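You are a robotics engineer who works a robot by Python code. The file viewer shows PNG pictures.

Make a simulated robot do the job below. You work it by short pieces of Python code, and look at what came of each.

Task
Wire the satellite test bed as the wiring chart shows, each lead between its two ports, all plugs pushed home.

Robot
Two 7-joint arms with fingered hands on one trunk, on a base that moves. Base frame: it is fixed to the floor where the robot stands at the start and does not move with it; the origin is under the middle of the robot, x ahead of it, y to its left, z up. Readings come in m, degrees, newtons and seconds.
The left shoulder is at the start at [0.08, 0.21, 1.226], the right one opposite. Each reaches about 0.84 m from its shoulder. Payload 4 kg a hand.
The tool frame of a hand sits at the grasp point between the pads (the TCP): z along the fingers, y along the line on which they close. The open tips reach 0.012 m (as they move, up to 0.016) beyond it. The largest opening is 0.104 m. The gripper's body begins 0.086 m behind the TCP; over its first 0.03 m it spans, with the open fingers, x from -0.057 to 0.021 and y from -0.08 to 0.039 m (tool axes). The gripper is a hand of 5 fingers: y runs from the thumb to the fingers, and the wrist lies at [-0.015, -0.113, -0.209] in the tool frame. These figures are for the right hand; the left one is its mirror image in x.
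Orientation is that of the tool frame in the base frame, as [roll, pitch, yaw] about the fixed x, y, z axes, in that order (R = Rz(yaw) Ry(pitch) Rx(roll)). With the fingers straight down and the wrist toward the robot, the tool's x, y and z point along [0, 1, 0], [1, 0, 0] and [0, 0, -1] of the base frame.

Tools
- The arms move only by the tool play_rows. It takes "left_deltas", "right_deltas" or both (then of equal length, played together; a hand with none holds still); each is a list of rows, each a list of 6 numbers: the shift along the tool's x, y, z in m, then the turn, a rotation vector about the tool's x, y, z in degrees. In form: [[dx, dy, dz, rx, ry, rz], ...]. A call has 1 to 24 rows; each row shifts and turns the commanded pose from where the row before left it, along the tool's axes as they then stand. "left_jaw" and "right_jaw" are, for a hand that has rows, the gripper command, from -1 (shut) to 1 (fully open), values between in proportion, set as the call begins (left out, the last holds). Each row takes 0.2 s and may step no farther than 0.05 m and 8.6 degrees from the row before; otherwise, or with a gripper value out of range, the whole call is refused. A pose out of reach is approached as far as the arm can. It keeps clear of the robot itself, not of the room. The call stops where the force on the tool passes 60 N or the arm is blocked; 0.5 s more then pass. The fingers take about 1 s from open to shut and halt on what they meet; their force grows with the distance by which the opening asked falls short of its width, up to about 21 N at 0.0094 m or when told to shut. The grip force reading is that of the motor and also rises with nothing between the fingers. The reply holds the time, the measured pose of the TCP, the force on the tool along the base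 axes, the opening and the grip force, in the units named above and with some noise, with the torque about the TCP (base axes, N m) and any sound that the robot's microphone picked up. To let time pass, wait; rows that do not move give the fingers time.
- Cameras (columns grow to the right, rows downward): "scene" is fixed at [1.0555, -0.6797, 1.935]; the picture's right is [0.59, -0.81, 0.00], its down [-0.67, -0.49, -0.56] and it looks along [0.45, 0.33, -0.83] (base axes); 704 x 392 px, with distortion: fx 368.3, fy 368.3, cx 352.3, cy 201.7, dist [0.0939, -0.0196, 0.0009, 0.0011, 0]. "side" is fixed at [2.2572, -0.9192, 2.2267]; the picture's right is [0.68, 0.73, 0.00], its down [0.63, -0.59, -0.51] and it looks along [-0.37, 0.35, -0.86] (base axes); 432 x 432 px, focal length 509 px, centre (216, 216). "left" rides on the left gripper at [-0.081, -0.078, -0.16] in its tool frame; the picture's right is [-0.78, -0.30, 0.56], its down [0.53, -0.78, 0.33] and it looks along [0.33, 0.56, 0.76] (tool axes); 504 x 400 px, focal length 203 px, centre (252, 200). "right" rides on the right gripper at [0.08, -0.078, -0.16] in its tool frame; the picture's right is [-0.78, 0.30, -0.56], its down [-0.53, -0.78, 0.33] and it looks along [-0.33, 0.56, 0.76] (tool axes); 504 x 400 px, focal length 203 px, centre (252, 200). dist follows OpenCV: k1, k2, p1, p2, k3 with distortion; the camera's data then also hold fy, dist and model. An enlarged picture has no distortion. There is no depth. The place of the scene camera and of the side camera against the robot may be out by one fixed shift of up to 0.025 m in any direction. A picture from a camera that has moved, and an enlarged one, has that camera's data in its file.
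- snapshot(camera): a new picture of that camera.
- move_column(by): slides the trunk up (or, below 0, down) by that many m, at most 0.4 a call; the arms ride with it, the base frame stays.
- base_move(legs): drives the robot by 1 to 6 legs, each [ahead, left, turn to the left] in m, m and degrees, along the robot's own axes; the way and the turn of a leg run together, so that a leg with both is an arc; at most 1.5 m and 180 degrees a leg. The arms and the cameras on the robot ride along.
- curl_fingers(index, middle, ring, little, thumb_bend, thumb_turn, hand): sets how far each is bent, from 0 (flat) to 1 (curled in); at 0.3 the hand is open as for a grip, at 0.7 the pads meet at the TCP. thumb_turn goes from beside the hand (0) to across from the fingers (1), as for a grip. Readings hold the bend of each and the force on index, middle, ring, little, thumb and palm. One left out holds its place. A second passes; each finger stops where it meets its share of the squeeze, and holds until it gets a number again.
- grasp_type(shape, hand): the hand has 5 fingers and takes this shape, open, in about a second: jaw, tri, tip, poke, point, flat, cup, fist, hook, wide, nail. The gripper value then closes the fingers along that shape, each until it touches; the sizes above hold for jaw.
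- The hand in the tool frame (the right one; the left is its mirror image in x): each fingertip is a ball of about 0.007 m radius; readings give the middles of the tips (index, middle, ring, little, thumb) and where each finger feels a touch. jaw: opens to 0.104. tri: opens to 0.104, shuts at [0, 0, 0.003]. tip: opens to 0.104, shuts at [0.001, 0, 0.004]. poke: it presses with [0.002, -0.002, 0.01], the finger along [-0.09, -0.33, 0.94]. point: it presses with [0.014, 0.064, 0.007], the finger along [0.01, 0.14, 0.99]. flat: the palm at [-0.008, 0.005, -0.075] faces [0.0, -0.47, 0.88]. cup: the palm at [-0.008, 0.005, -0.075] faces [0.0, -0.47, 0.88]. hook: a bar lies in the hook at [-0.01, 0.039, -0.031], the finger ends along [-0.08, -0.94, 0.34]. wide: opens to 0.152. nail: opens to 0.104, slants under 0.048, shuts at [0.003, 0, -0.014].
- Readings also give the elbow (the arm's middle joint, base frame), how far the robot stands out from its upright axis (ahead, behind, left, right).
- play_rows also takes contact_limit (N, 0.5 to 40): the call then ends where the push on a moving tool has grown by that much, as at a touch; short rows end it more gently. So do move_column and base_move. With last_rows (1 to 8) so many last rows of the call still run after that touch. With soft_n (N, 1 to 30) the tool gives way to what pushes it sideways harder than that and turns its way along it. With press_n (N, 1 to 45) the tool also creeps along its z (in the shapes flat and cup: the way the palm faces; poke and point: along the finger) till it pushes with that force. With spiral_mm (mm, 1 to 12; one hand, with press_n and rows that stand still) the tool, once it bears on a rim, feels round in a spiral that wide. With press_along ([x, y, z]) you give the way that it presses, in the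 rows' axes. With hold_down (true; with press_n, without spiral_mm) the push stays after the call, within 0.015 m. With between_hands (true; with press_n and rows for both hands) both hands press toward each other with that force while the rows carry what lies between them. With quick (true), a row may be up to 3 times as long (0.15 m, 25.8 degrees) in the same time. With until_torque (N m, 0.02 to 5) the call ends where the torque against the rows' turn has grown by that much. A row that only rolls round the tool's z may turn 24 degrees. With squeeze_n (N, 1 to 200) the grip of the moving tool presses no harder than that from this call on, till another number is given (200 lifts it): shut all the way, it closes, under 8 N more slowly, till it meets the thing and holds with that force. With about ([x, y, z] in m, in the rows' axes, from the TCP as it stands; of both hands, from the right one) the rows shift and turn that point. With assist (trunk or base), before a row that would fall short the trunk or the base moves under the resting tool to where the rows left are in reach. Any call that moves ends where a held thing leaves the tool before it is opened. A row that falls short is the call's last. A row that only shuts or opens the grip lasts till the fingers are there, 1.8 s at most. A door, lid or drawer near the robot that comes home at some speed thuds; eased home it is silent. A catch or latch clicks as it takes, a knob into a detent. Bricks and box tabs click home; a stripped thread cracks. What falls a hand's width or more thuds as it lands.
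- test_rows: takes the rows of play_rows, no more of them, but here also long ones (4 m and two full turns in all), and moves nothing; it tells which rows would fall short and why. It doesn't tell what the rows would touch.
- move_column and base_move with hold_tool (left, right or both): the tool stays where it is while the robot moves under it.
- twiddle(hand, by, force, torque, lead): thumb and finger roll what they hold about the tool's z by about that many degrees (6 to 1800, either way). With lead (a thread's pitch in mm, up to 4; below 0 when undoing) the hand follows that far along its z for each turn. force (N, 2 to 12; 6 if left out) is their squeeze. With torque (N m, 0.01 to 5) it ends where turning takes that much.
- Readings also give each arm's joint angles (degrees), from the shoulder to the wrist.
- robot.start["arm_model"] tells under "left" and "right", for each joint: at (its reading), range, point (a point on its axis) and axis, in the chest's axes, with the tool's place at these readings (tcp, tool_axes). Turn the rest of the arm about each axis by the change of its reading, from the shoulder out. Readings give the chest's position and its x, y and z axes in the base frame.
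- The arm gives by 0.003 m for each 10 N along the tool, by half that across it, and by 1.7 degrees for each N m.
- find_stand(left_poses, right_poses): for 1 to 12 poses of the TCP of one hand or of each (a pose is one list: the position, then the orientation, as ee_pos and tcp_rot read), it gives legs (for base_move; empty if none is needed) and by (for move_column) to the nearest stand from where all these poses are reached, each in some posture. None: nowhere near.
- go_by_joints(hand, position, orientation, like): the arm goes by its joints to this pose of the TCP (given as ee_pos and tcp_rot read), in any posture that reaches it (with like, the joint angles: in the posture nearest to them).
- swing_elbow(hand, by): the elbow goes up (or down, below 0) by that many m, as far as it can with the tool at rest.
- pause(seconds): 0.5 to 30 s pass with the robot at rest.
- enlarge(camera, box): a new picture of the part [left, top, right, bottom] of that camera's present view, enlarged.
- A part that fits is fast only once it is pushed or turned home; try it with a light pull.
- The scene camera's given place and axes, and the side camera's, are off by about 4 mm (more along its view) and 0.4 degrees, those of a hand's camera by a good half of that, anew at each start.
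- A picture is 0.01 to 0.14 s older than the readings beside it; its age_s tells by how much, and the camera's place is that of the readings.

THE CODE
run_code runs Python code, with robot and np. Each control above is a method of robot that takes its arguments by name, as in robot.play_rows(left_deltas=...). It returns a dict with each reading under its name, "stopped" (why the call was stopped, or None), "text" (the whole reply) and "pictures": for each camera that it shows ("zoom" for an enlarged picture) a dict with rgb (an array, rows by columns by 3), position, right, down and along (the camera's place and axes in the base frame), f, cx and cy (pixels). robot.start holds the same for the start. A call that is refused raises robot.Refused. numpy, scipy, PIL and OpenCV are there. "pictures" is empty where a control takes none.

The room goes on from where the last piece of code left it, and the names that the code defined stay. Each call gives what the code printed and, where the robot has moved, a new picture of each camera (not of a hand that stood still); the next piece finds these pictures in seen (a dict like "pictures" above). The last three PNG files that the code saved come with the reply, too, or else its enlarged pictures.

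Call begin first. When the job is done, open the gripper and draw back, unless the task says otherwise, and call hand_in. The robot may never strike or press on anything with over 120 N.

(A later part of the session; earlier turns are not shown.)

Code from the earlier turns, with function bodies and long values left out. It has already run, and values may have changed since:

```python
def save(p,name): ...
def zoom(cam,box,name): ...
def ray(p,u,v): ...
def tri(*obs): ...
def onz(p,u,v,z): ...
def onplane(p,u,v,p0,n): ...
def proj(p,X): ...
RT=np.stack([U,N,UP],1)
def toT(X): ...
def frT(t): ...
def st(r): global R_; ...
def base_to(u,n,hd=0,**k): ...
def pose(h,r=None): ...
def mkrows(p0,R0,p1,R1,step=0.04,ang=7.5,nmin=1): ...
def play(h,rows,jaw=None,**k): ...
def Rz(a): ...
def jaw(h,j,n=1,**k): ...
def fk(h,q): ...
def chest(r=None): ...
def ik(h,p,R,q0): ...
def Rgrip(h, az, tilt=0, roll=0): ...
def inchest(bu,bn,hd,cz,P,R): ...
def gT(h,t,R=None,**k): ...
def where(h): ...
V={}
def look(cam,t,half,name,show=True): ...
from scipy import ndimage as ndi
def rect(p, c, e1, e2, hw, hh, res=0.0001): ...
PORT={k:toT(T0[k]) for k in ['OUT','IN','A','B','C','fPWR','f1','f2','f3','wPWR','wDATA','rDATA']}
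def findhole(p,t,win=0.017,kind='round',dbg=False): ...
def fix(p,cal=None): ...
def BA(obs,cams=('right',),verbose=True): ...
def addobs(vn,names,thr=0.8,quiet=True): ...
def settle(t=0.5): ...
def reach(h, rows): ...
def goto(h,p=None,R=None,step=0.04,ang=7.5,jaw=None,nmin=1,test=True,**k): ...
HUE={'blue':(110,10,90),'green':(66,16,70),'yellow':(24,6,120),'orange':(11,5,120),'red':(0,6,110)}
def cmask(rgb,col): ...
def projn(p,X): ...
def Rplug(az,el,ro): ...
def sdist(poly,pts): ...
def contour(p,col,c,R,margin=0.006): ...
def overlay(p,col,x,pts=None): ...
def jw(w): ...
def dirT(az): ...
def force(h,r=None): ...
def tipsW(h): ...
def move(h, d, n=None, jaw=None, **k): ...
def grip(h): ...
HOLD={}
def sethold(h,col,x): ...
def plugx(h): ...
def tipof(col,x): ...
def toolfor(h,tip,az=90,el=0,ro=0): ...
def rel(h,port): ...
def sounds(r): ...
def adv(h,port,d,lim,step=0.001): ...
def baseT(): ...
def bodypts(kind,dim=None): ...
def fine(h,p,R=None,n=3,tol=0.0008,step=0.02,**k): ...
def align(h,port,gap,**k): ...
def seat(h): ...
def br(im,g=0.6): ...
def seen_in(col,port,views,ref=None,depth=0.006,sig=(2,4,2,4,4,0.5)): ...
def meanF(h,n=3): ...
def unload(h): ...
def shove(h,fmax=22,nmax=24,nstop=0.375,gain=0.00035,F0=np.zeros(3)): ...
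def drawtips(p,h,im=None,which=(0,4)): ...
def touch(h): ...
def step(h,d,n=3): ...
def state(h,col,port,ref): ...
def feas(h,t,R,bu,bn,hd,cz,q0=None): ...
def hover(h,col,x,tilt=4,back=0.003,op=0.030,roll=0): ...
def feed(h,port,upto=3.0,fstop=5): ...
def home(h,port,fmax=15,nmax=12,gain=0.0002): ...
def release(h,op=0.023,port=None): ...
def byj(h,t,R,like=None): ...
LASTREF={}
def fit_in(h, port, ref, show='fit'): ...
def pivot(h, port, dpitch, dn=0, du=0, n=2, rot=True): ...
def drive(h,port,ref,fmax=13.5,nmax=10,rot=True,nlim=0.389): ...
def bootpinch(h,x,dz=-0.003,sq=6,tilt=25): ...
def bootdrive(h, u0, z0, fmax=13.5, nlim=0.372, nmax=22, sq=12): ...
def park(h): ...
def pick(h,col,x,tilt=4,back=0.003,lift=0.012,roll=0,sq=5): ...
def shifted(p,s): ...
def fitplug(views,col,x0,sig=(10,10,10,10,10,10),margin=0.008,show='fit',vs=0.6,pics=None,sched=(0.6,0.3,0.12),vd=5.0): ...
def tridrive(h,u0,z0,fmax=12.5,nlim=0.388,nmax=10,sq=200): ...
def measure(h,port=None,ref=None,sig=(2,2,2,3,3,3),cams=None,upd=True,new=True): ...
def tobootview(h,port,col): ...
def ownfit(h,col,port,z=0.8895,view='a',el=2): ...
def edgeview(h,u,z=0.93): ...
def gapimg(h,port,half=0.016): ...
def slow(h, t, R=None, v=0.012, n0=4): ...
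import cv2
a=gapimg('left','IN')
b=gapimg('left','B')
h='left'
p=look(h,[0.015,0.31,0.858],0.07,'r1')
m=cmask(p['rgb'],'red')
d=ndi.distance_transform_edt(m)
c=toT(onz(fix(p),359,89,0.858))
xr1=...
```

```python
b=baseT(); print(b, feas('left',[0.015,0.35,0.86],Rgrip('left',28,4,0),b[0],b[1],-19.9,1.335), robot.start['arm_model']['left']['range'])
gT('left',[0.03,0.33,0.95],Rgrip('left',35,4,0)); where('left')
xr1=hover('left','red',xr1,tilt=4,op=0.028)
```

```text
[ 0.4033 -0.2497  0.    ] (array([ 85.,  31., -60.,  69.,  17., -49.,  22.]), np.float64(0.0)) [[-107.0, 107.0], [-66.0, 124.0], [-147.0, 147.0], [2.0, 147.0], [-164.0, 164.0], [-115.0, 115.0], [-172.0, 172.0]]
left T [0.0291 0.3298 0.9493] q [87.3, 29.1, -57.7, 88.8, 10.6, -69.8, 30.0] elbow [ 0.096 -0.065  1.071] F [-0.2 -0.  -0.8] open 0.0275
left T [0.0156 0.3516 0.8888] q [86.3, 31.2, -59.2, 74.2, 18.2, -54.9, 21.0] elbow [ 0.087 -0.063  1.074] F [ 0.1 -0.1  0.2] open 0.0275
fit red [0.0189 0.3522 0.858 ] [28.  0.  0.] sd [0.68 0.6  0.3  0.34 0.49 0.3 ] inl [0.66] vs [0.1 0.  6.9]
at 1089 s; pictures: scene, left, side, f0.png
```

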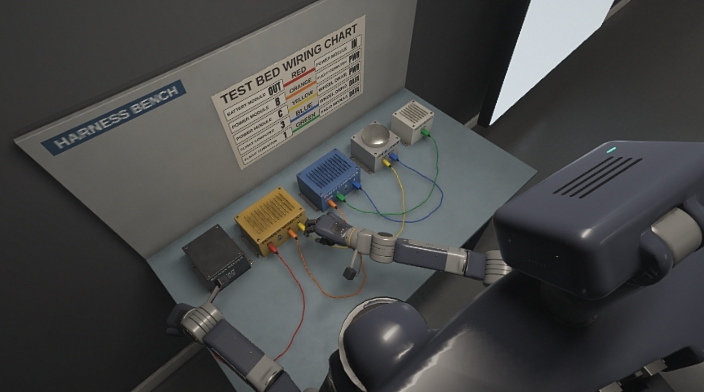

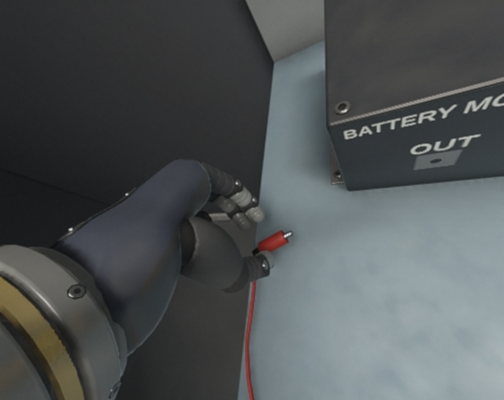

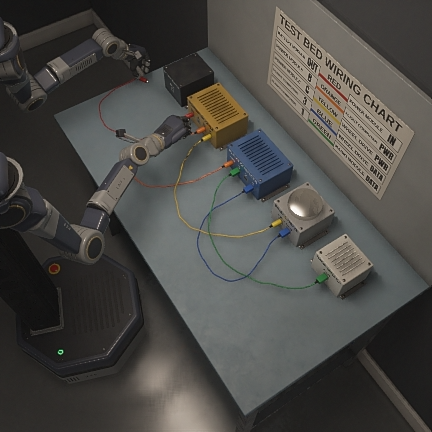

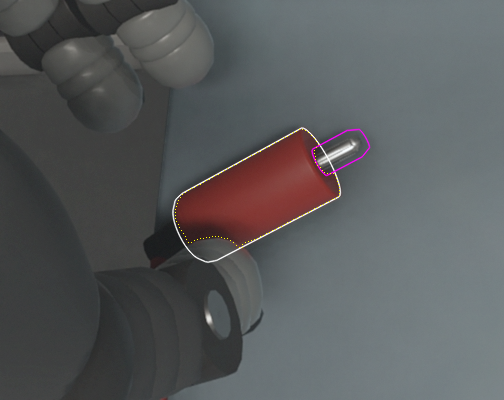

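```python
jaw('left',jw(0.024),2); grip('left')
ok=pick('left','red',xr1,tilt=4,back=0.003,sq=5,lift=0.008); print(ok); grip('left')
look('left',plugx('left')[:3],0.045,'a')
```

```text
left open 0.0223 gf 0.1 [0.0, 0.0, 0.1, 0.0, 0.0, 0.0] [[-0.0093, 0.0189, 0.0044], [0.0089, 0.0198, 0.0045], [-0.0001, -0.0202, 0.0026]]
STOP: stopped in row 14 (left hand): the force on the tool changed by as much as was asked; the commanded pose now lies on the row's line, as far along as the tool got
  off by 0.0077 0.3
left T [0.0161 0.3522 0.8616] q [85.0, 29.6, -59.0, 70.3, 15.9, -50.7, 21.7] elbow [ 0.092 -0.059  1.068] F [ 0.3 -0.4  0.4] open 0.022
[0.1, 1.1, 0.0, 0.0, 0.0, 0.0]
left T [0.0185 0.35   0.8634] q [85.2, 29.3, -59.0, 70.6, 15.6, -50.8, 21.8] elbow [ 0.098 -0.059  1.07 ] F [-0.6 -0.   0.3] open 0.0229
  contact angles [-8.0, 13.0, 31.0] touch z [0.0049, 0.0051, 0.0057] open 0.0077 ff [3.8, 1.7, 5.8] z 0.8638 F [-0.  -0.9  1.5]
in hand [-1.4658  1.9817  5.9099] [-179.7   -3.9 -179.9]
  contact angles [-2.0, 12.0, 29.0] touch z [0.0054, 0.0049, 0.0054] open 0.0076 ff [3.4, 2.0, 5.2] z 0.8698 F [-0.2  0.8 -0.1]
True
left open 0.0076 gf 5.0 [3.4, 2.0, 0.0, 0.1, 5.2, 0.0] [[-0.0089, 0.0104, 0.0056], [0.0075, 0.0125, 0.0038], [0.0014, -0.0138, 0.0021]]
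at 1098 s; pictures: scene, left, side, a.png
```

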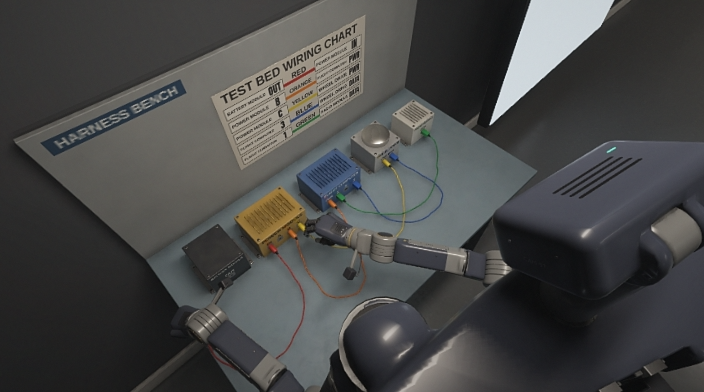

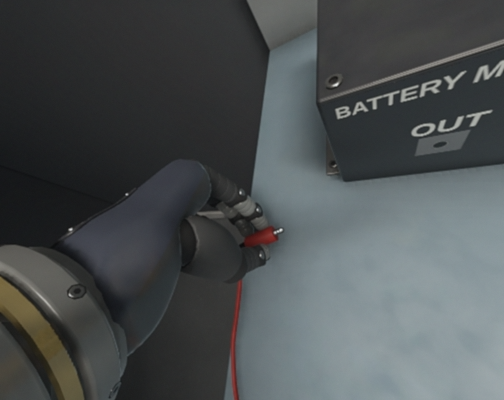

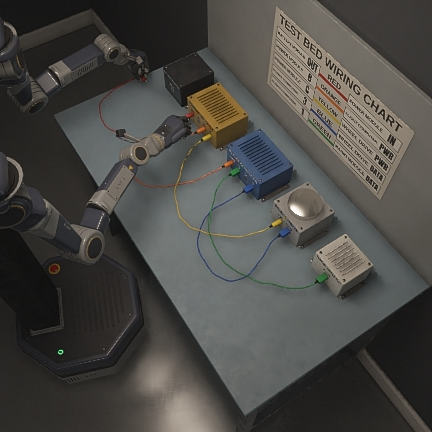

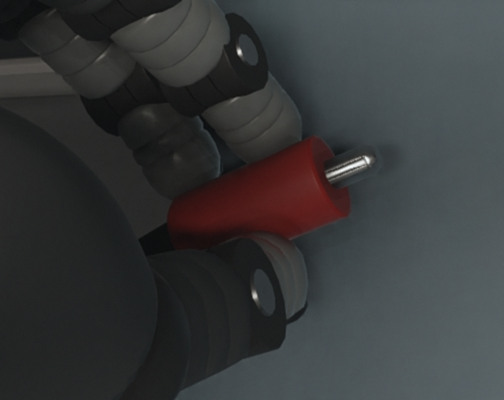

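```python
h='left'
slow(h,[0.07,0.325,0.872],Rgrip(h,45,4,0),v=0.01); o=seat(h)
if o and None not in o:
    slow(h,[0.14,0.30,0.872],Rgrip(h,90,4,0),v=0.01); o=seat(h); where(h)
    R=Rgrip(h,90,4,0)
    r=goto(h,frT([0.14,0.30,0.856]),R,step=0.0015,contact_limit=2.5); where(h); seat(h); print(plugx(h))
    jaw(h,jw(0.028),3); grip(h); x=plugx(h)
    move(h,[0,0,0.028],3)
    look(h,[x[0],x[1],0.858],0.05,'g1',show=False)
    HUE['red']=(0,8,80)
    xr1=fitplug(['g1'],'red',np.r_[x[:2],0.858,90,0,0],sig=(10,10,0.3,15,0.5,0.3),margin=0.012,sched=(3,1.5,0.6,0.3,0.12),show='f0')
```

```text
contact angles [9.0, 3.0, 31.0] touch z [0.0052, 0.0036, 0.0059] open 0.0088 ff [3.8, 1.7, 5.5] z 0.872 F [-0.  -0.3  0.8]
  contact angles [-3.0, 7.0, 3.0] touch z [0.0055, 0.0038, 0.0032] open 0.0097 ff [3.4, 1.6, 4.9] z 0.8722 F [-0.6  0.7 -0.3]
left T [0.1375 0.3009 0.8722] q [50.6, 24.0, -49.9, 75.1, -18.6, -97.5, 105.0] elbow [ 0.16  -0.02   1.057] F [-0.6  0.7 -0.3] open 0.0097
STOP: stopped in row 10 (left hand): the force on the tool changed by as much as was asked; the commanded pose now lies on the row's line, as far along as the tool got
  off by 0.0069 0.3
left T [0.1399 0.2984 0.8627] q [50.4, 23.3, -49.7, 73.9, -19.1, -96.0, 106.0] elbow [ 0.162 -0.02   1.056] F [-0.1  0.7  1.2] open 0.0077
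  contact angles [-9.0, 11.0, 31.0] touch z [0.0043, 0.0051, 0.0053] open 0.0077 ff [3.7, 1.9, 5.9] z 0.8627 F [-0.1  0.7  1.2]
[ 0.1379  0.3003  0.8569 89.5261  0.2991  0.2009]
left open 0.0262 gf 0.0 [0.0, 0.0, 0.1, 0.0, 0.0, 0.0] [[-0.0085, 0.0215, 0.0051], [0.0098, 0.0205, 0.0029], [0.0001, -0.0227, 0.0032]]
fit red [0.141  0.3019 0.858 ] [74.5 -0.   0. ] sd [0.64 0.65 0.3  0.36 0.49 0.3 ] inl [0.53] vs [0.  0.  4.5]
at 1109 s; pictures: scene, left, side, f0.png
```

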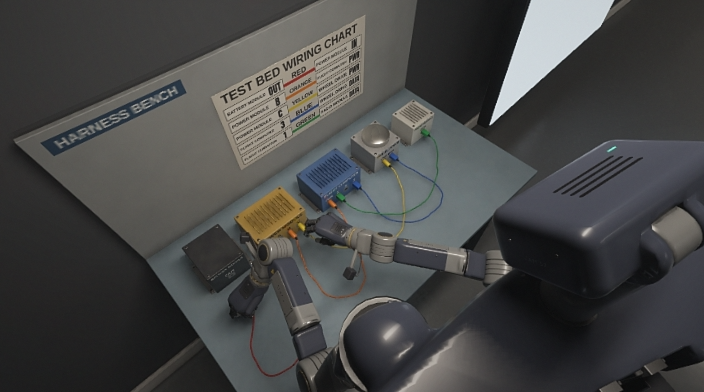

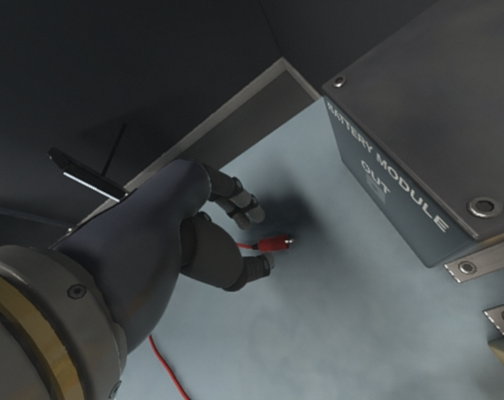

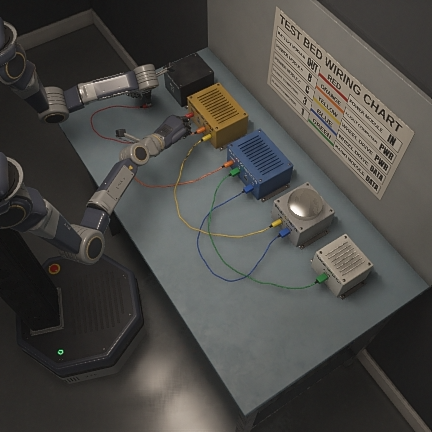

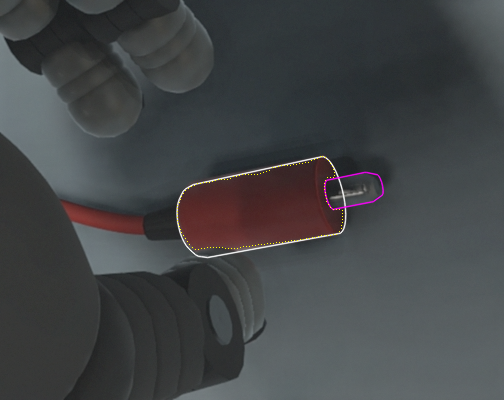

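```python
print(PORT['OUT'],PORT['IN'])
gT('right',[PORT['OUT'][0]+0.225,0.305,0.96],Rgrip('right',198,0,36)); where('right')
xr1=hover('left','red',xr1,tilt=4,op=0.028)
ims=[]
for cam,rf in [('right','OUT'),('right','A'),('left','OUT')]:
    pr=fix(look(cam,PORT[rf],0.05 if cam=='right' else 0.03,'ref',show=False))
    uv,sc,tt=findhole(pr,PORT[rf],win=0.006,kind='round'); print(cam,rf,round(float(sc),2),((tt-PORT[rf])*1000).round(1))
    im=br(pr['rgb'],0.7).copy(); cv2.circle(im,(int(uv[0]),int(uv[1])),2,(0,255,0),-1); ims.append(im)
save(np.hstack(ims),'holes.png')
```

```text
[0.1505 0.406  0.888 ] [0.2886 0.4051 0.8884]
right T [0.3753 0.3034 0.9592] q [-20.4, 23.7, -37.9, 68.6, -33.3, -22.5, 50.4] elbow [ 0.637 -0.143  1.055] F [-0.8  0.2  0.5] open 0.0211
left T [0.1407 0.3006 0.8875] q [59.3, 19.0, -54.2, 84.4, -21.6, -90.5, 88.2] elbow [ 0.162 -0.044  1.051] F [ 0.7  0.7 -1.1] open 0.0262
fit red [0.1396 0.3034 0.858 ] [74.1  0.   0. ] sd [0.66 0.62 0.3  0.41 0.5  0.3 ] inl [0.63] vs [0.  0.  5.1]
right OUT 0.97 [-2.3 -0.   2.2]
right A 0.96 [-1.1 -0.   2.2]
left OUT 0.97 [-0.2  0.   3.2]
at 1112 s; pictures: scene, right, left, side, f0.png, holes.png
```

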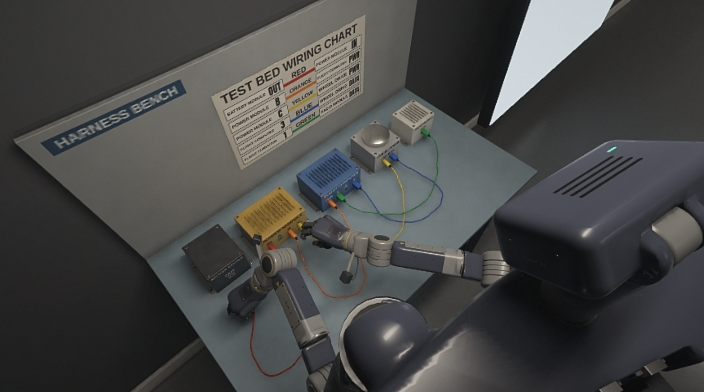

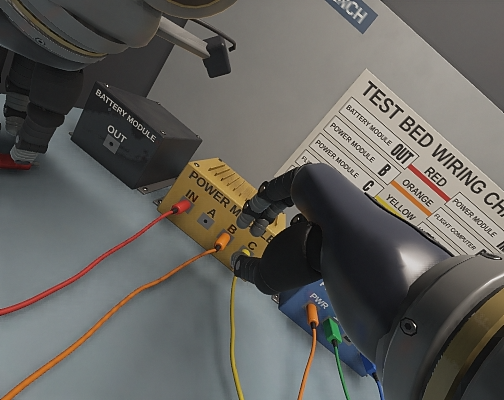

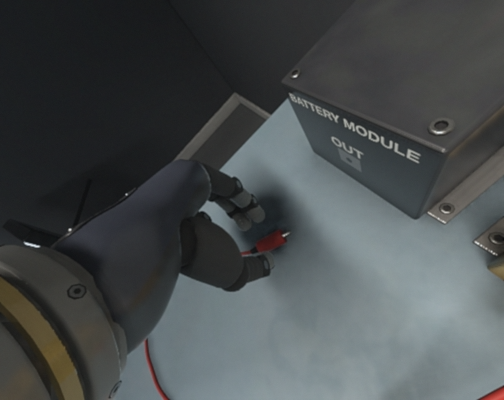

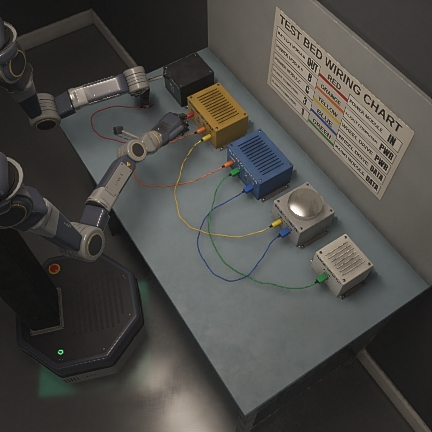

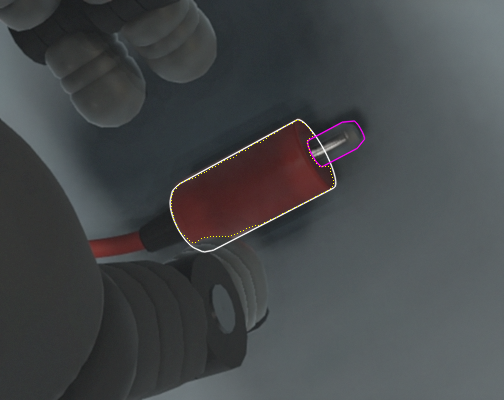

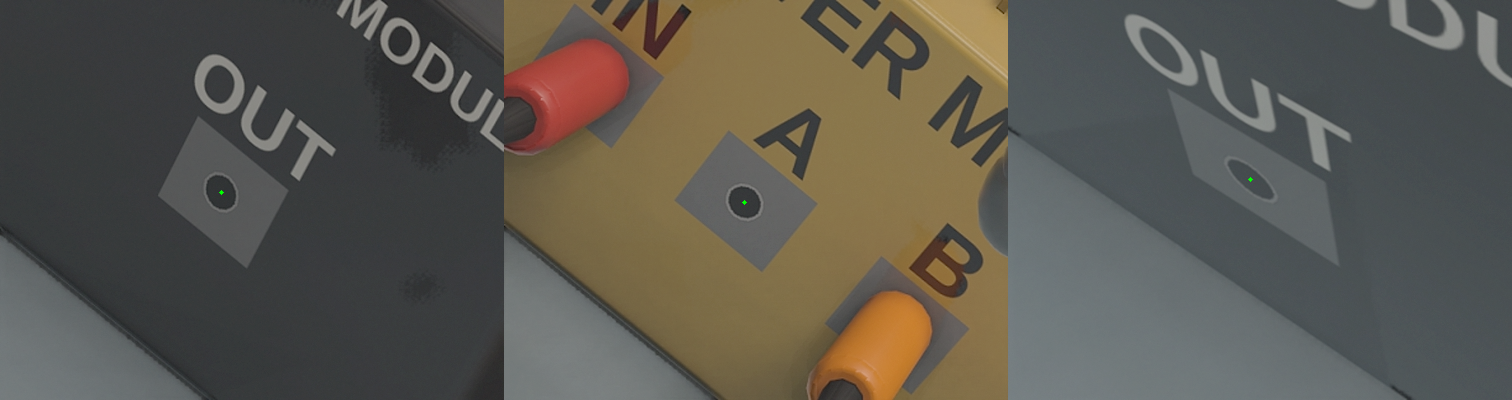

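```python
ok=pick('left','red',xr1,tilt=4,back=0.0035,sq=5); print(ok); grip('left')
if ok:
    jaw('left',-1,1,squeeze_n=7)
    slow('left',[0.146,0.325,0.89],Rgrip('left',90,4,0),v=0.01)
    align('left','OUT',0.036); seat('left'); grip('left')
    HUE['red']=(0,8,85)
    measure('left','OUT',None,sig=(1.5,1.5,1.5,4,4,0.5))
```

```text
STOP: stopped in row 14 (left hand): the force on the tool changed by as much as was asked; the commanded pose now lies on the row's line, as far along as the tool got
  off by 0.0074 0.3
left T [0.1403 0.2993 0.8612] q [59.5, 17.3, -54.0, 80.7, -22.9, -85.8, 89.3] elbow [ 0.166 -0.052  1.045] F [ 0.5 -0.1  0.6] open 0.0259
[0.1, 0.7, 0.0, 0.0, 0.0, 0.1]
left T [0.14   0.2993 0.861 ] q [59.2, 17.5, -53.8, 80.5, -22.9, -86.1, 89.8] elbow [ 0.166 -0.054  1.046] F [0.3 0.9 2.6] open 0.0259
  contact angles [15.0, 18.0, -3.0] touch z [0.0049, 0.0051, 0.0029] open 0.011 ff [3.1, 2.7, 5.0] z 0.8617 F [ 0.6 -1.   2.1]
in hand [-4.695   0.656   4.0298] [-179.8   -3.9  179.9]
  contact angles [22.0, 2.0, -3.0] touch z [0.0055, 0.0036, 0.003] open 0.0115 ff [3.0, 1.7, 4.8] z 0.8734 F [-0.2  0.6 -0.9]
True
left open 0.0115 gf 4.7 [3.0, 1.7, 0.1, 0.0, 4.8, 0.1] [[-0.0088, 0.0121, 0.0035], [0.0074, 0.0141, 0.0034], [0.0004, -0.0125, 0.0032]]
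aligned [  0.9 -36.3  -0.4] [90.1 -0.1 -0.7]
  contact angles [7.0, 2.0, -7.0] touch z [0.005, 0.0032, 0.0026] open 0.0125 ff [3.7, 2.7, 6.3] z 0.8914 F [ 0.7  0.8 -0.1]
left open 0.0125 gf 7.2 [3.7, 2.7, 0.0, 0.1, 6.3, 0.0] [[-0.0089, 0.0109, 0.0045], [0.0085, 0.0134, 0.003], [0.0004, -0.0125, 0.0032]]
hole OUT seen by right 0.96 [-2.4 -0.   2.2]
fit red [0.153  0.3438 0.8856] [86.1 -2.1 -0.7] sd [0.49 0.51 0.44 1.17 1.06 0.5 ] inl [0.31, 0.52] vs [ 0.2  0.4  3.2 -0.  -0.1 14. ]
in hand [-3.1467 -0.8473  6.0425] [-175.8   -5.9  179.6]
tip - port (mm) [  4.2 -37.8  -3.3]
at 1126 s; pictures: scene, left, side, fit.png
```

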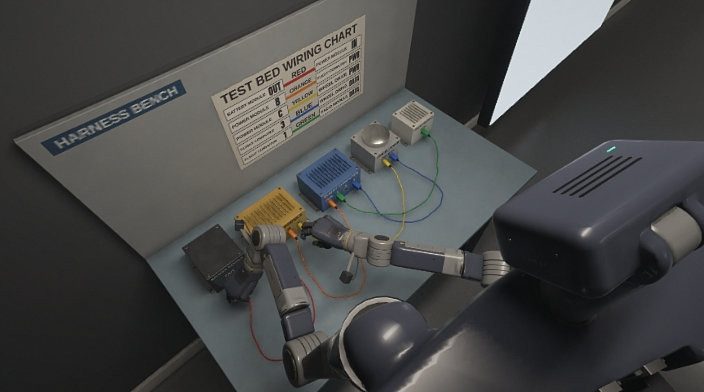

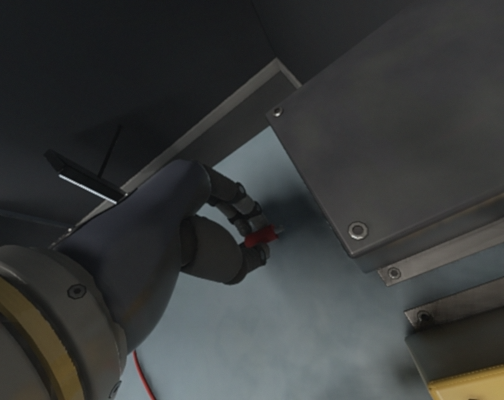

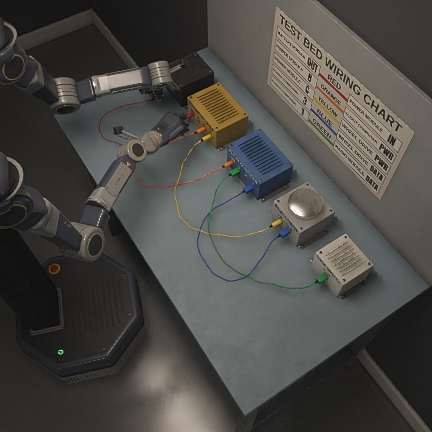

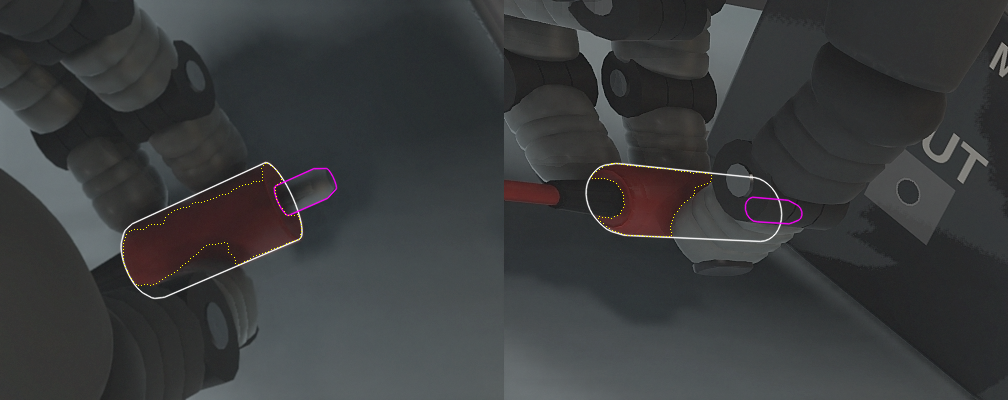

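```python
align('left','OUT',0.028); seat('left'); grip('left'); where('left')
x=measure('left','OUT',None,sig=(1.5,1.5,1.5,4,4,0.5))
```

```text
aligned [  0.2 -27.    0.3] [90.  -0.5 -0.8]
  contact angles [-1.0, -3.0, 21.0] touch z [0.004, 0.0027, 0.0044] open 0.0106 ff [3.9, 2.2, 6.1] z 0.8942 F [-0.1 -0.6  0.3]
left open 0.0106 gf 6.7 [3.9, 2.2, 0.0, 0.0, 6.1, 0.0] [[-0.0076, 0.0106, 0.0041], [0.0085, 0.0134, 0.003], [-0.0006, -0.0134, 0.0028]]
left T [0.15   0.3508 0.8942] q [40.0, 34.1, -43.3, 64.9, -13.1, -99.7, 110.8] elbow [0.162 0.038 1.082] F [-0.1 -0.6  0.3] open 0.0106
hole OUT seen by right 0.57 [-2.3 -0.   2.1]
using last ref
fit red [0.1524 0.3527 0.8878] [91.9 -0.  -0.8] sd [0.48 0.51 0.48 1.02 1.64 0.5 ] inl [0.28, 0.41] vs [ 0.5  0.1  1.3 -0.  -0.1 13.5]
in hand [-1.131  -2.4889  6.5191] [-177.7   -5.4  179.8]
tip - port (mm) [  1.1 -28.8  -0.2]
at 1127 s; pictures: scene, left, side, fit.png
```

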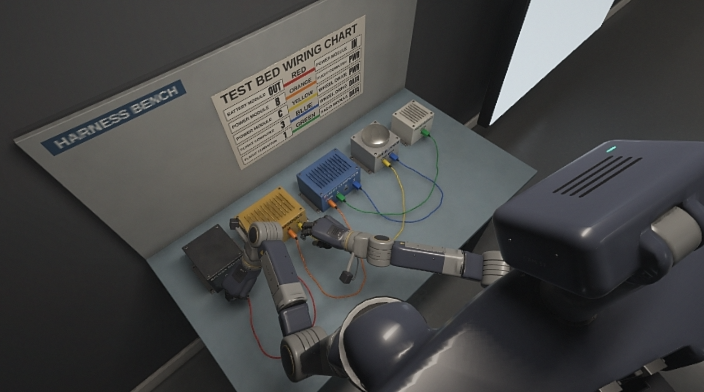

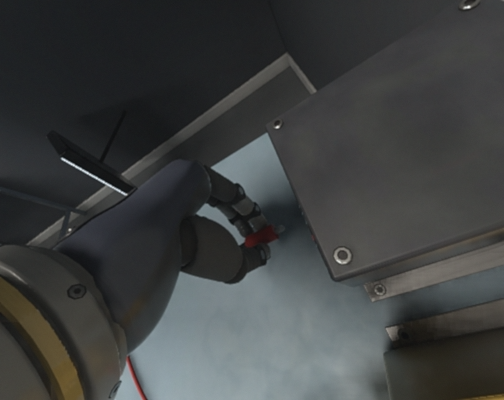

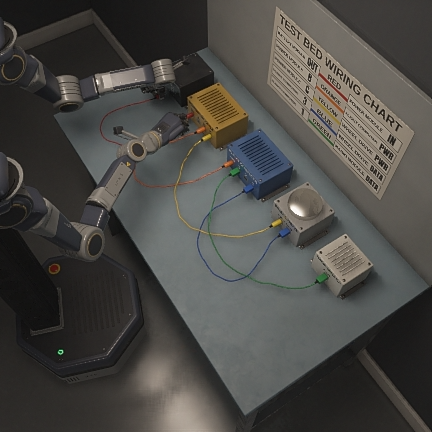

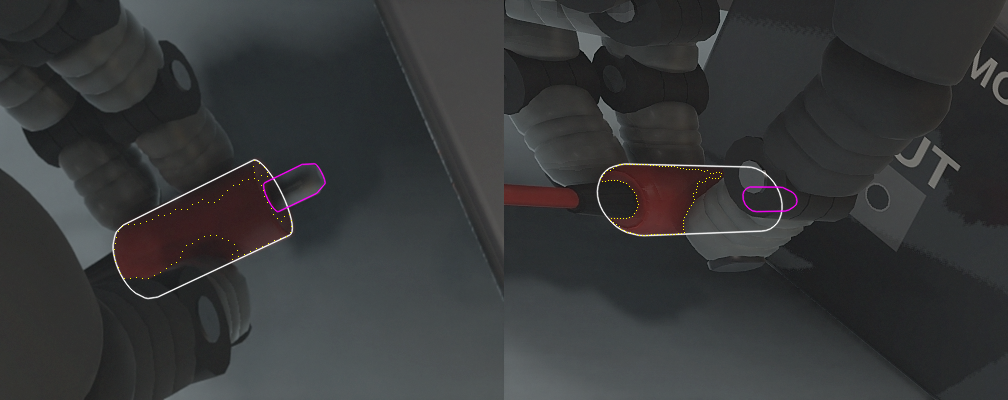

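```python
VMIN=14
def cmask(rgb,col):
    hsv=cv2.cvtColor(cv2.GaussianBlur(rgb,(0,0),0.8),cv2.COLOR_RGB2HSV).astype(int); h0,dh,smin=HUE[col]
    d=np.abs((hsv[...,0]-h0+90)%180-90); return (d<=dh)&(hsv[...,1]>=smin)&(hsv[...,2]>(VMIN if col=='red' else 28))
HUE['red']=(0,8,70)
x=measure('left','OUT',None,sig=(1.5,1.5,1.5,4,4,0.5))
save(np.hstack([br(V['m_left']['rgb'],0.55),br(V['m_right']['rgb'],0.55)]),'br.png')
```

```text
hole OUT seen by right 0.57 [-2.3 -0.   2.1]
using last ref
fit red [0.1529 0.3523 0.8879] [91.7 -0.7 -0.7] sd [0.48 0.5  0.44 0.63 0.89 0.5 ] inl [0.46, 0.54] vs [ 0.2  0.6  2.6 -0.  -0.1 16.5]
in hand [-0.7324 -2.9105  6.3896] [-177.4   -6.   179.8]
tip - port (mm) [  1.7 -29.2  -0.4]
at 1127 s; pictures: fit.png, br.png
```

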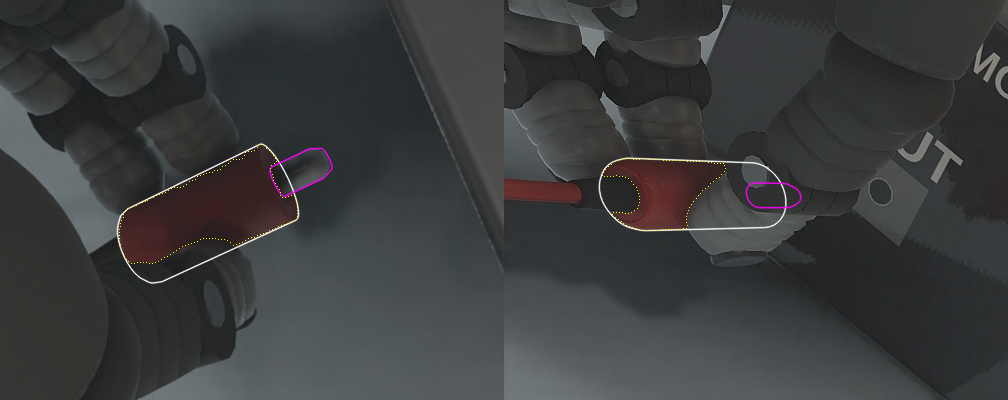

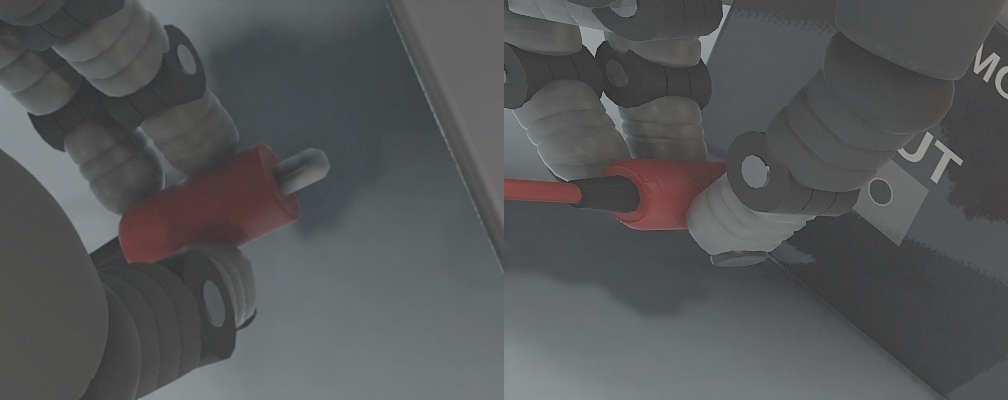

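```python
c,Rp=HOLD['left'][1].copy(),HOLD['left'][2]; c[1]=-0.0023; HOLD['left']=('red',c,Rp)
align('left','OUT',0.008); seat('left')
ok=feed('left','OUT',6,fstop=5.5); seat('left'); grip('left'); where('left')
x=measure('left','OUT',None,sig=(1.5,1.5,1.5,4,4,0.5),upd=False)
```

```text
aligned [-1.  -9.  -0.1] [90.3 -0.2 -0.6]
  contact angles [3.0, 0.0, 16.0] touch z [0.0043, 0.003, 0.0045] open 0.0107 ff [3.8, 2.4, 6.5] z 0.8942 F [-0.4  1.1  0. ]
 feed [-1.4 -4.4  1.3] F [-0.1  0.3 -0.1] []
 feed [ 0.1 -1.  -1.1] F [ 0.2 -2.7 -0.4] []
 feed [ 0.2 -0.2 -0.7] F [-0.3 -3.8 -0.9] []
 feed [-0.1  5.3 -1.1] F [-0.4 -1.7  1.9] []
 feed [ 0.7  5.8 -1.1] F [-1.3 -0.8  0.9] []
  contact angles [36.0, None, 68.0] touch z [0.0071, None, 0.0082] open 0.0052 ff [1.7, 0.0, 0.7] z 0.8932 F [-1.3 -0.8  0.9]
left open 0.0052 gf 2.8 [1.7, 0.0, 0.0, 0.1, 0.7, 0.1] [[-0.0078, 0.0082, 0.0043], [0.0088, 0.0082, 0.0025], [0.0007, -0.0069, 0.0017]]
left T [0.149  0.3858 0.8932] q [36.5, 40.5, -43.0, 55.3, -9.6, -95.3, 111.4] elbow [0.163 0.068 1.099] F [-1.3 -0.8  0.9] open 0.0052
hole OUT seen by right 0.4 [ 2.7  0.  -6.5]
using last ref
Traceback (most recent call last):
  File "code148", line 4, in <module>
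    x=measure('left','OUT',None,sig=(1.5,1.5,1.5,4,4,0.5),upd=False)
  File "code97", line 19, in measure
    x=fitplug(None,col,x0,sig=sig,pics=pics,vs=np.array(vs),margin=0.004)
  File "code87", line 7, in fitplug
    cs=[contour(p,col,frT(x0[:3]),Rplug(*x0[3:]),margin) for p in ps]
        ~~~~~~~^^^^^^^^^^^^^^^^^^^^^^^^^^^^^^^^^^^^^^^^^
  File "code27", line 31, in contour
    cs,_=cv2.findContours(keep,cv2.RETR_EXTERNAL,cv2.CHAIN_APPROX_NONE); pts=np.vstack([q[:,0] for q in cs]).astype(float)+0.5
                                                                             ~~~~~~~~~^^^^^^^^^^^^^^^^^^^^^^
ValueError: need at least one array to concatenate
at 1135 s; pictures: scene, left, side, 1888_zoom.png, 1890_zoom.png, 1892_zoom.png
```

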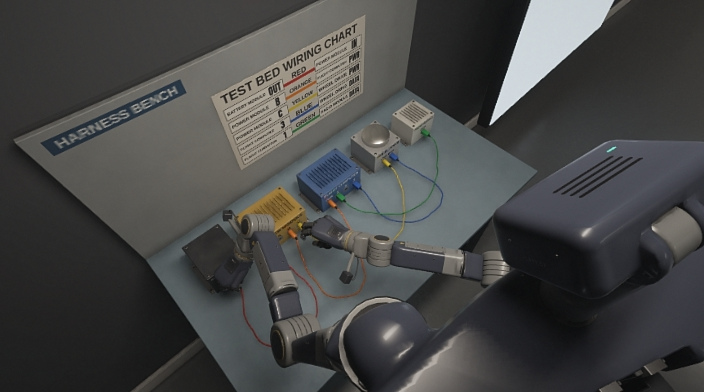

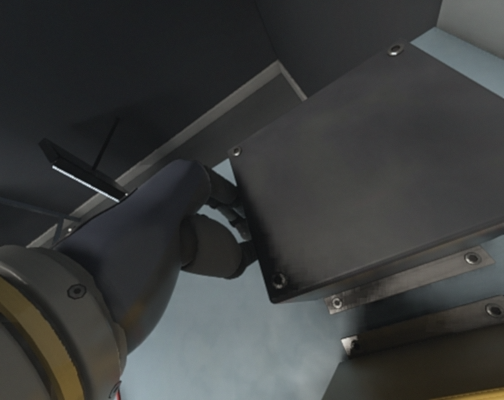

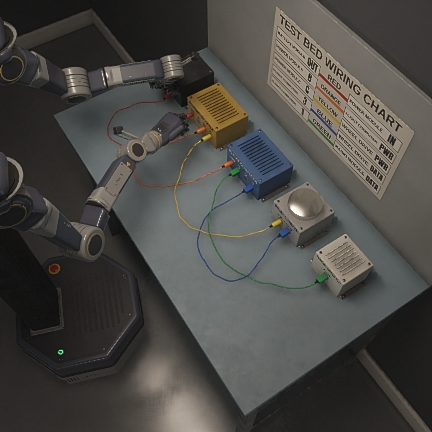

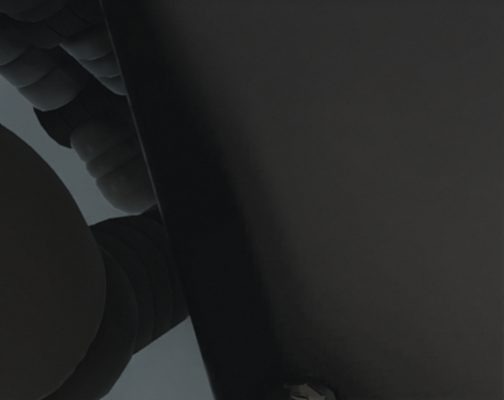

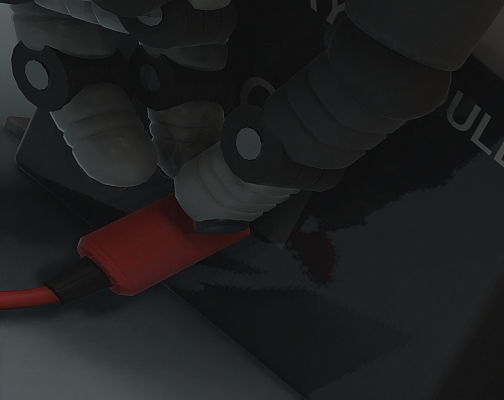

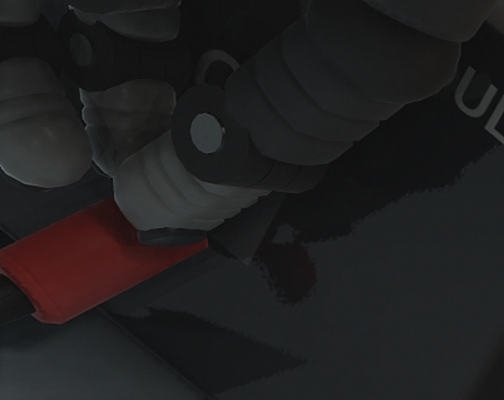

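```python
p=look('right',PORT['OUT']+[0,-0.02,-0.008],0.045,'o1',show=False)
x0=np.r_[0.151,0.385,0.878,90,25,0]
q=fix(p); q['position']=q['position']+RT@LASTREF['right'][1]
x=fitplug(None,'red',x0,sig=(2,8,8,8,15,0.5),pics=[q],vs=0.3,margin=0.015,sched=(3,1.5,0.6,0.3,0.12),show='f0')
print((tipof('red',x)-PORT['OUT'])*1000); touch('left'); grip('left')
save(br(p['rgb'],0.5),'o1.png')
```

```text
fit red [0.154  0.3818 0.8761] [94.3 29.6  0. ] sd [1.54 1.96 1.33 1.4  1.94 0.5 ] inl [0.63] vs [-0.  -0.  10.9]
[ 1.8777 -2.9352  0.2319]
  touch dir [array([ 3.8,  0.7, -2.7]), None, array([-2.8,  5.3, -6. ])] ff [1.7, 0.0, 0.7] T [0.149  0.3858 0.8932] F [-1.3 -0.8  0.9]
left open 0.0052 gf 2.8 [1.7, 0.0, 0.0, 0.1, 0.7, 0.1] [[-0.0078, 0.0082, 0.0043], [0.0088, 0.0082, 0.0025], [0.0007, -0.0069, 0.0017]]
at 1135 s; pictures: f0.png, o1.png
```

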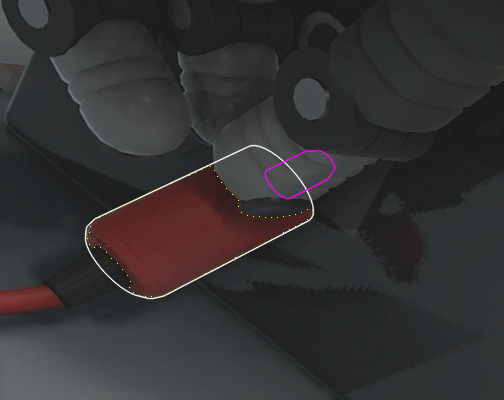

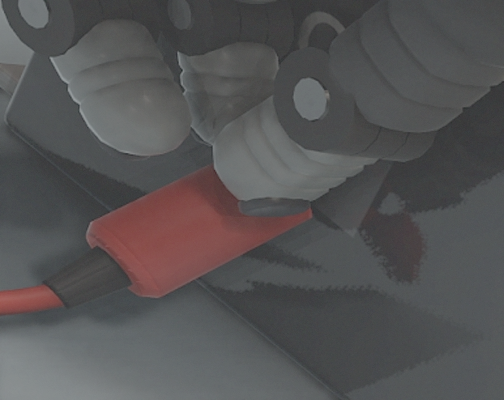

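```python
h='left'
r=jaw(h,jw(0.02),4); grip(h); print(sounds(r))
p=look('right',PORT['OUT']+[0,-0.02,-0.008],0.05,'o1',show=False)
r=move(h,[0,-0.006,0.02],4,contact_limit=4); print(sounds(r))
gT(h,[PORT['OUT'][0],0.335,0.935],Rgrip(h,90,25,0))
p2=look('right',PORT['OUT']+[0,-0.02,-0.008],0.05,'o2',show=False)
p3=look(h,PORT['OUT']+[0,-0.025,-0.015],0.045,'a',show=False)
save(np.hstack([br(p['rgb'],0.6),br(p2['rgb'],0.6),br(p3['rgb'],0.6)]),'o1.png')
```

```text
left open 0.0207 gf 0.0 [0.1, 0.0, 0.1, 0.0, 0.1, 0.0] [[-0.0089, 0.017, 0.0039], [0.0089, 0.0169, 0.0039], [0.0002, -0.0182, 0.0028]]
[]
[]
at 1138 s; pictures: scene, left, side, o1.png
```

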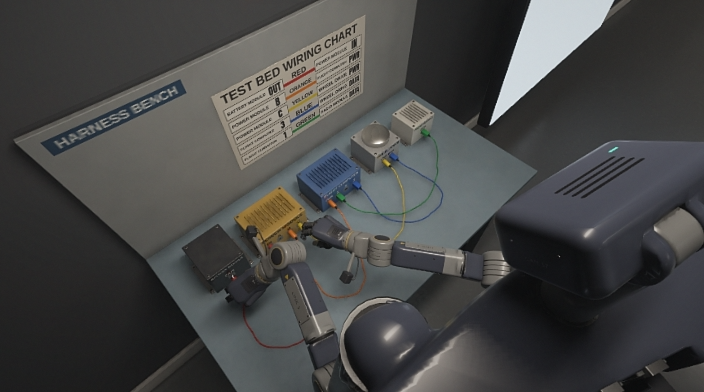

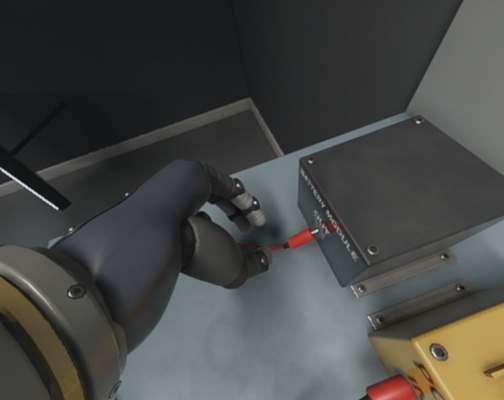

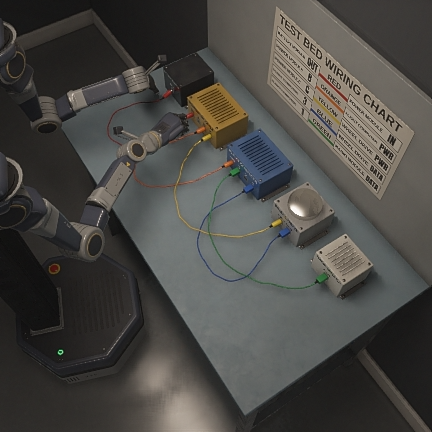

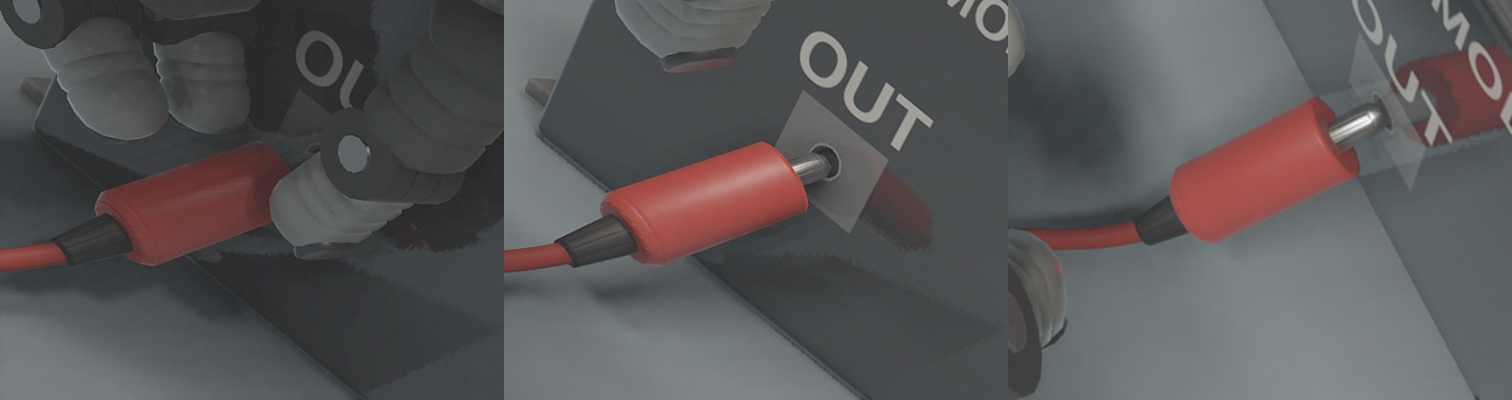

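```python
HUE['red']=(0,6,105); VMIN=45
for nm in ['o2','a']:
    pr=fix(V[nm]); uv,sc,tt=findhole(pr,PORT['OUT'],win=0.006,kind='round'); print(nm,round(float(sc),2),((tt-PORT['OUT'])*1000).round(1))
x0=np.r_[0.151,0.383,0.879,90,22,0]
q=fix(V['o2']); q['position']=q['position']+RT@LASTREF['right'][1]
x=fitplug(None,'red',x0,sig=(5,5,5,8,10,0.5),pics=[fix(V['a']),q],vs=np.array([0.1,0.1,1.5,1.5]),margin=0.004,sched=(3,1.5,0.6,0.3,0.12),show='f0',vd=2)
print((tipof('red',x)-PORT['OUT'])*1000); xh=x
```

```text
o2 0.33 [-1.  -0.  -3.8]
a 0.52 [-4.3 -0.  -6.5]
fit red [0.1489 0.3813 0.8813] [85.7 29.1  0. ] sd [0.42 0.25 1.26 0.5  0.67 0.5 ] inl [0.9, 0.82] vs [-0.   0.   0.9 -1.2 -4.4  4.9]
[-0.0081 -3.3656  5.1571]
at 1138 s; pictures: f0.png
```

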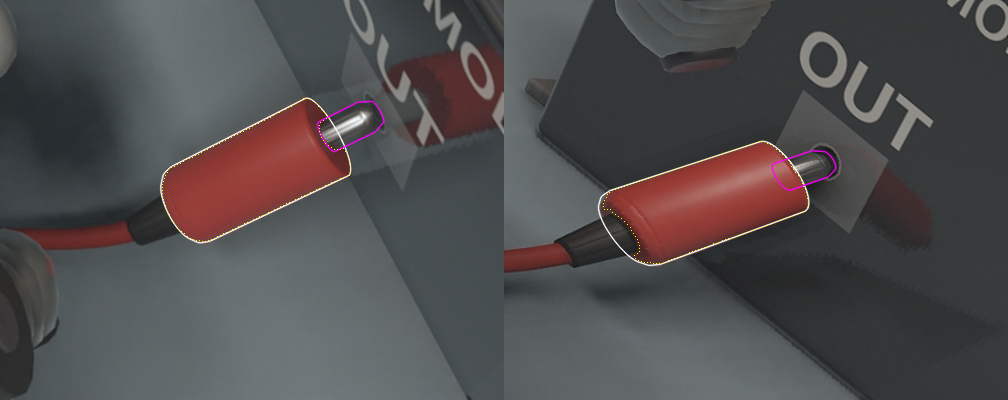

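```python
h='left'; print(R_['left_fingertips'])
c=PORT['OUT']+[0,-0.02,-0.008]
gT(h,[0.13,0.33,0.915],Rgrip(h,60,15,0)); settle(); where(h); look(h,c,0.045,'b',show=False)
gT(h,[0.149,0.365,0.915],Rgrip(h,87,33,0),jaw=jw(0.026)); settle(); where(h); look(h,c,0.045,'c',show=False)
x=fitplug(['a','b','c'],'red',xh,sig=(5,5,5,8,10,0.5),vs=0.5,margin=0.006,sched=(3,1.5,0.6,0.3,0.12),show='f0',vd=8)
print((tipof('red',x)-PORT['OUT'])*1000)
for nm in 'abc': print(nm,toT(fix(V[nm])['position']))
```

```text
[[-0.0089, 0.017, 0.0039], [0.0089, 0.0169, 0.0039], [0.025, -0.0068, -0.055], [0.0367, -0.0079, -0.0623], [0.0002, -0.0182, 0.0028]]
left T [0.1275 0.3301 0.9148] q [69.8, 13.0, -51.3, 92.3, -17.3, -71.7, 69.5] elbow [ 0.179 -0.078  1.043] F [-0.6 -0.1 -0.2] open 0.0207
left T [0.1483 0.3647 0.916 ] q [57.0, 15.8, -52.3, 84.1, -32.1, -74.7, 117.6] elbow [ 0.178 -0.058  1.044] F [-0.5  0.3  0.1] open 0.0258
fit red [0.1495 0.3817 0.88  ] [85.5 29.5 -0. ] sd [0.95 0.64 2.69 0.66 1.59 0.5 ] inl [0.9, 0.87, 0.56] vs [ 0.6  0.8  1.9 -0.5 -1.1  2.1 -0.8  0.4  3.7]
[ 0.6152 -3.0176  4.0448]
a [0.2281 0.3405 1.1147]
b [0.2159 0.3237 1.0863]
c [0.2246 0.3446 1.0923]
at 1142 s; pictures: scene, left, side, f0.png
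```

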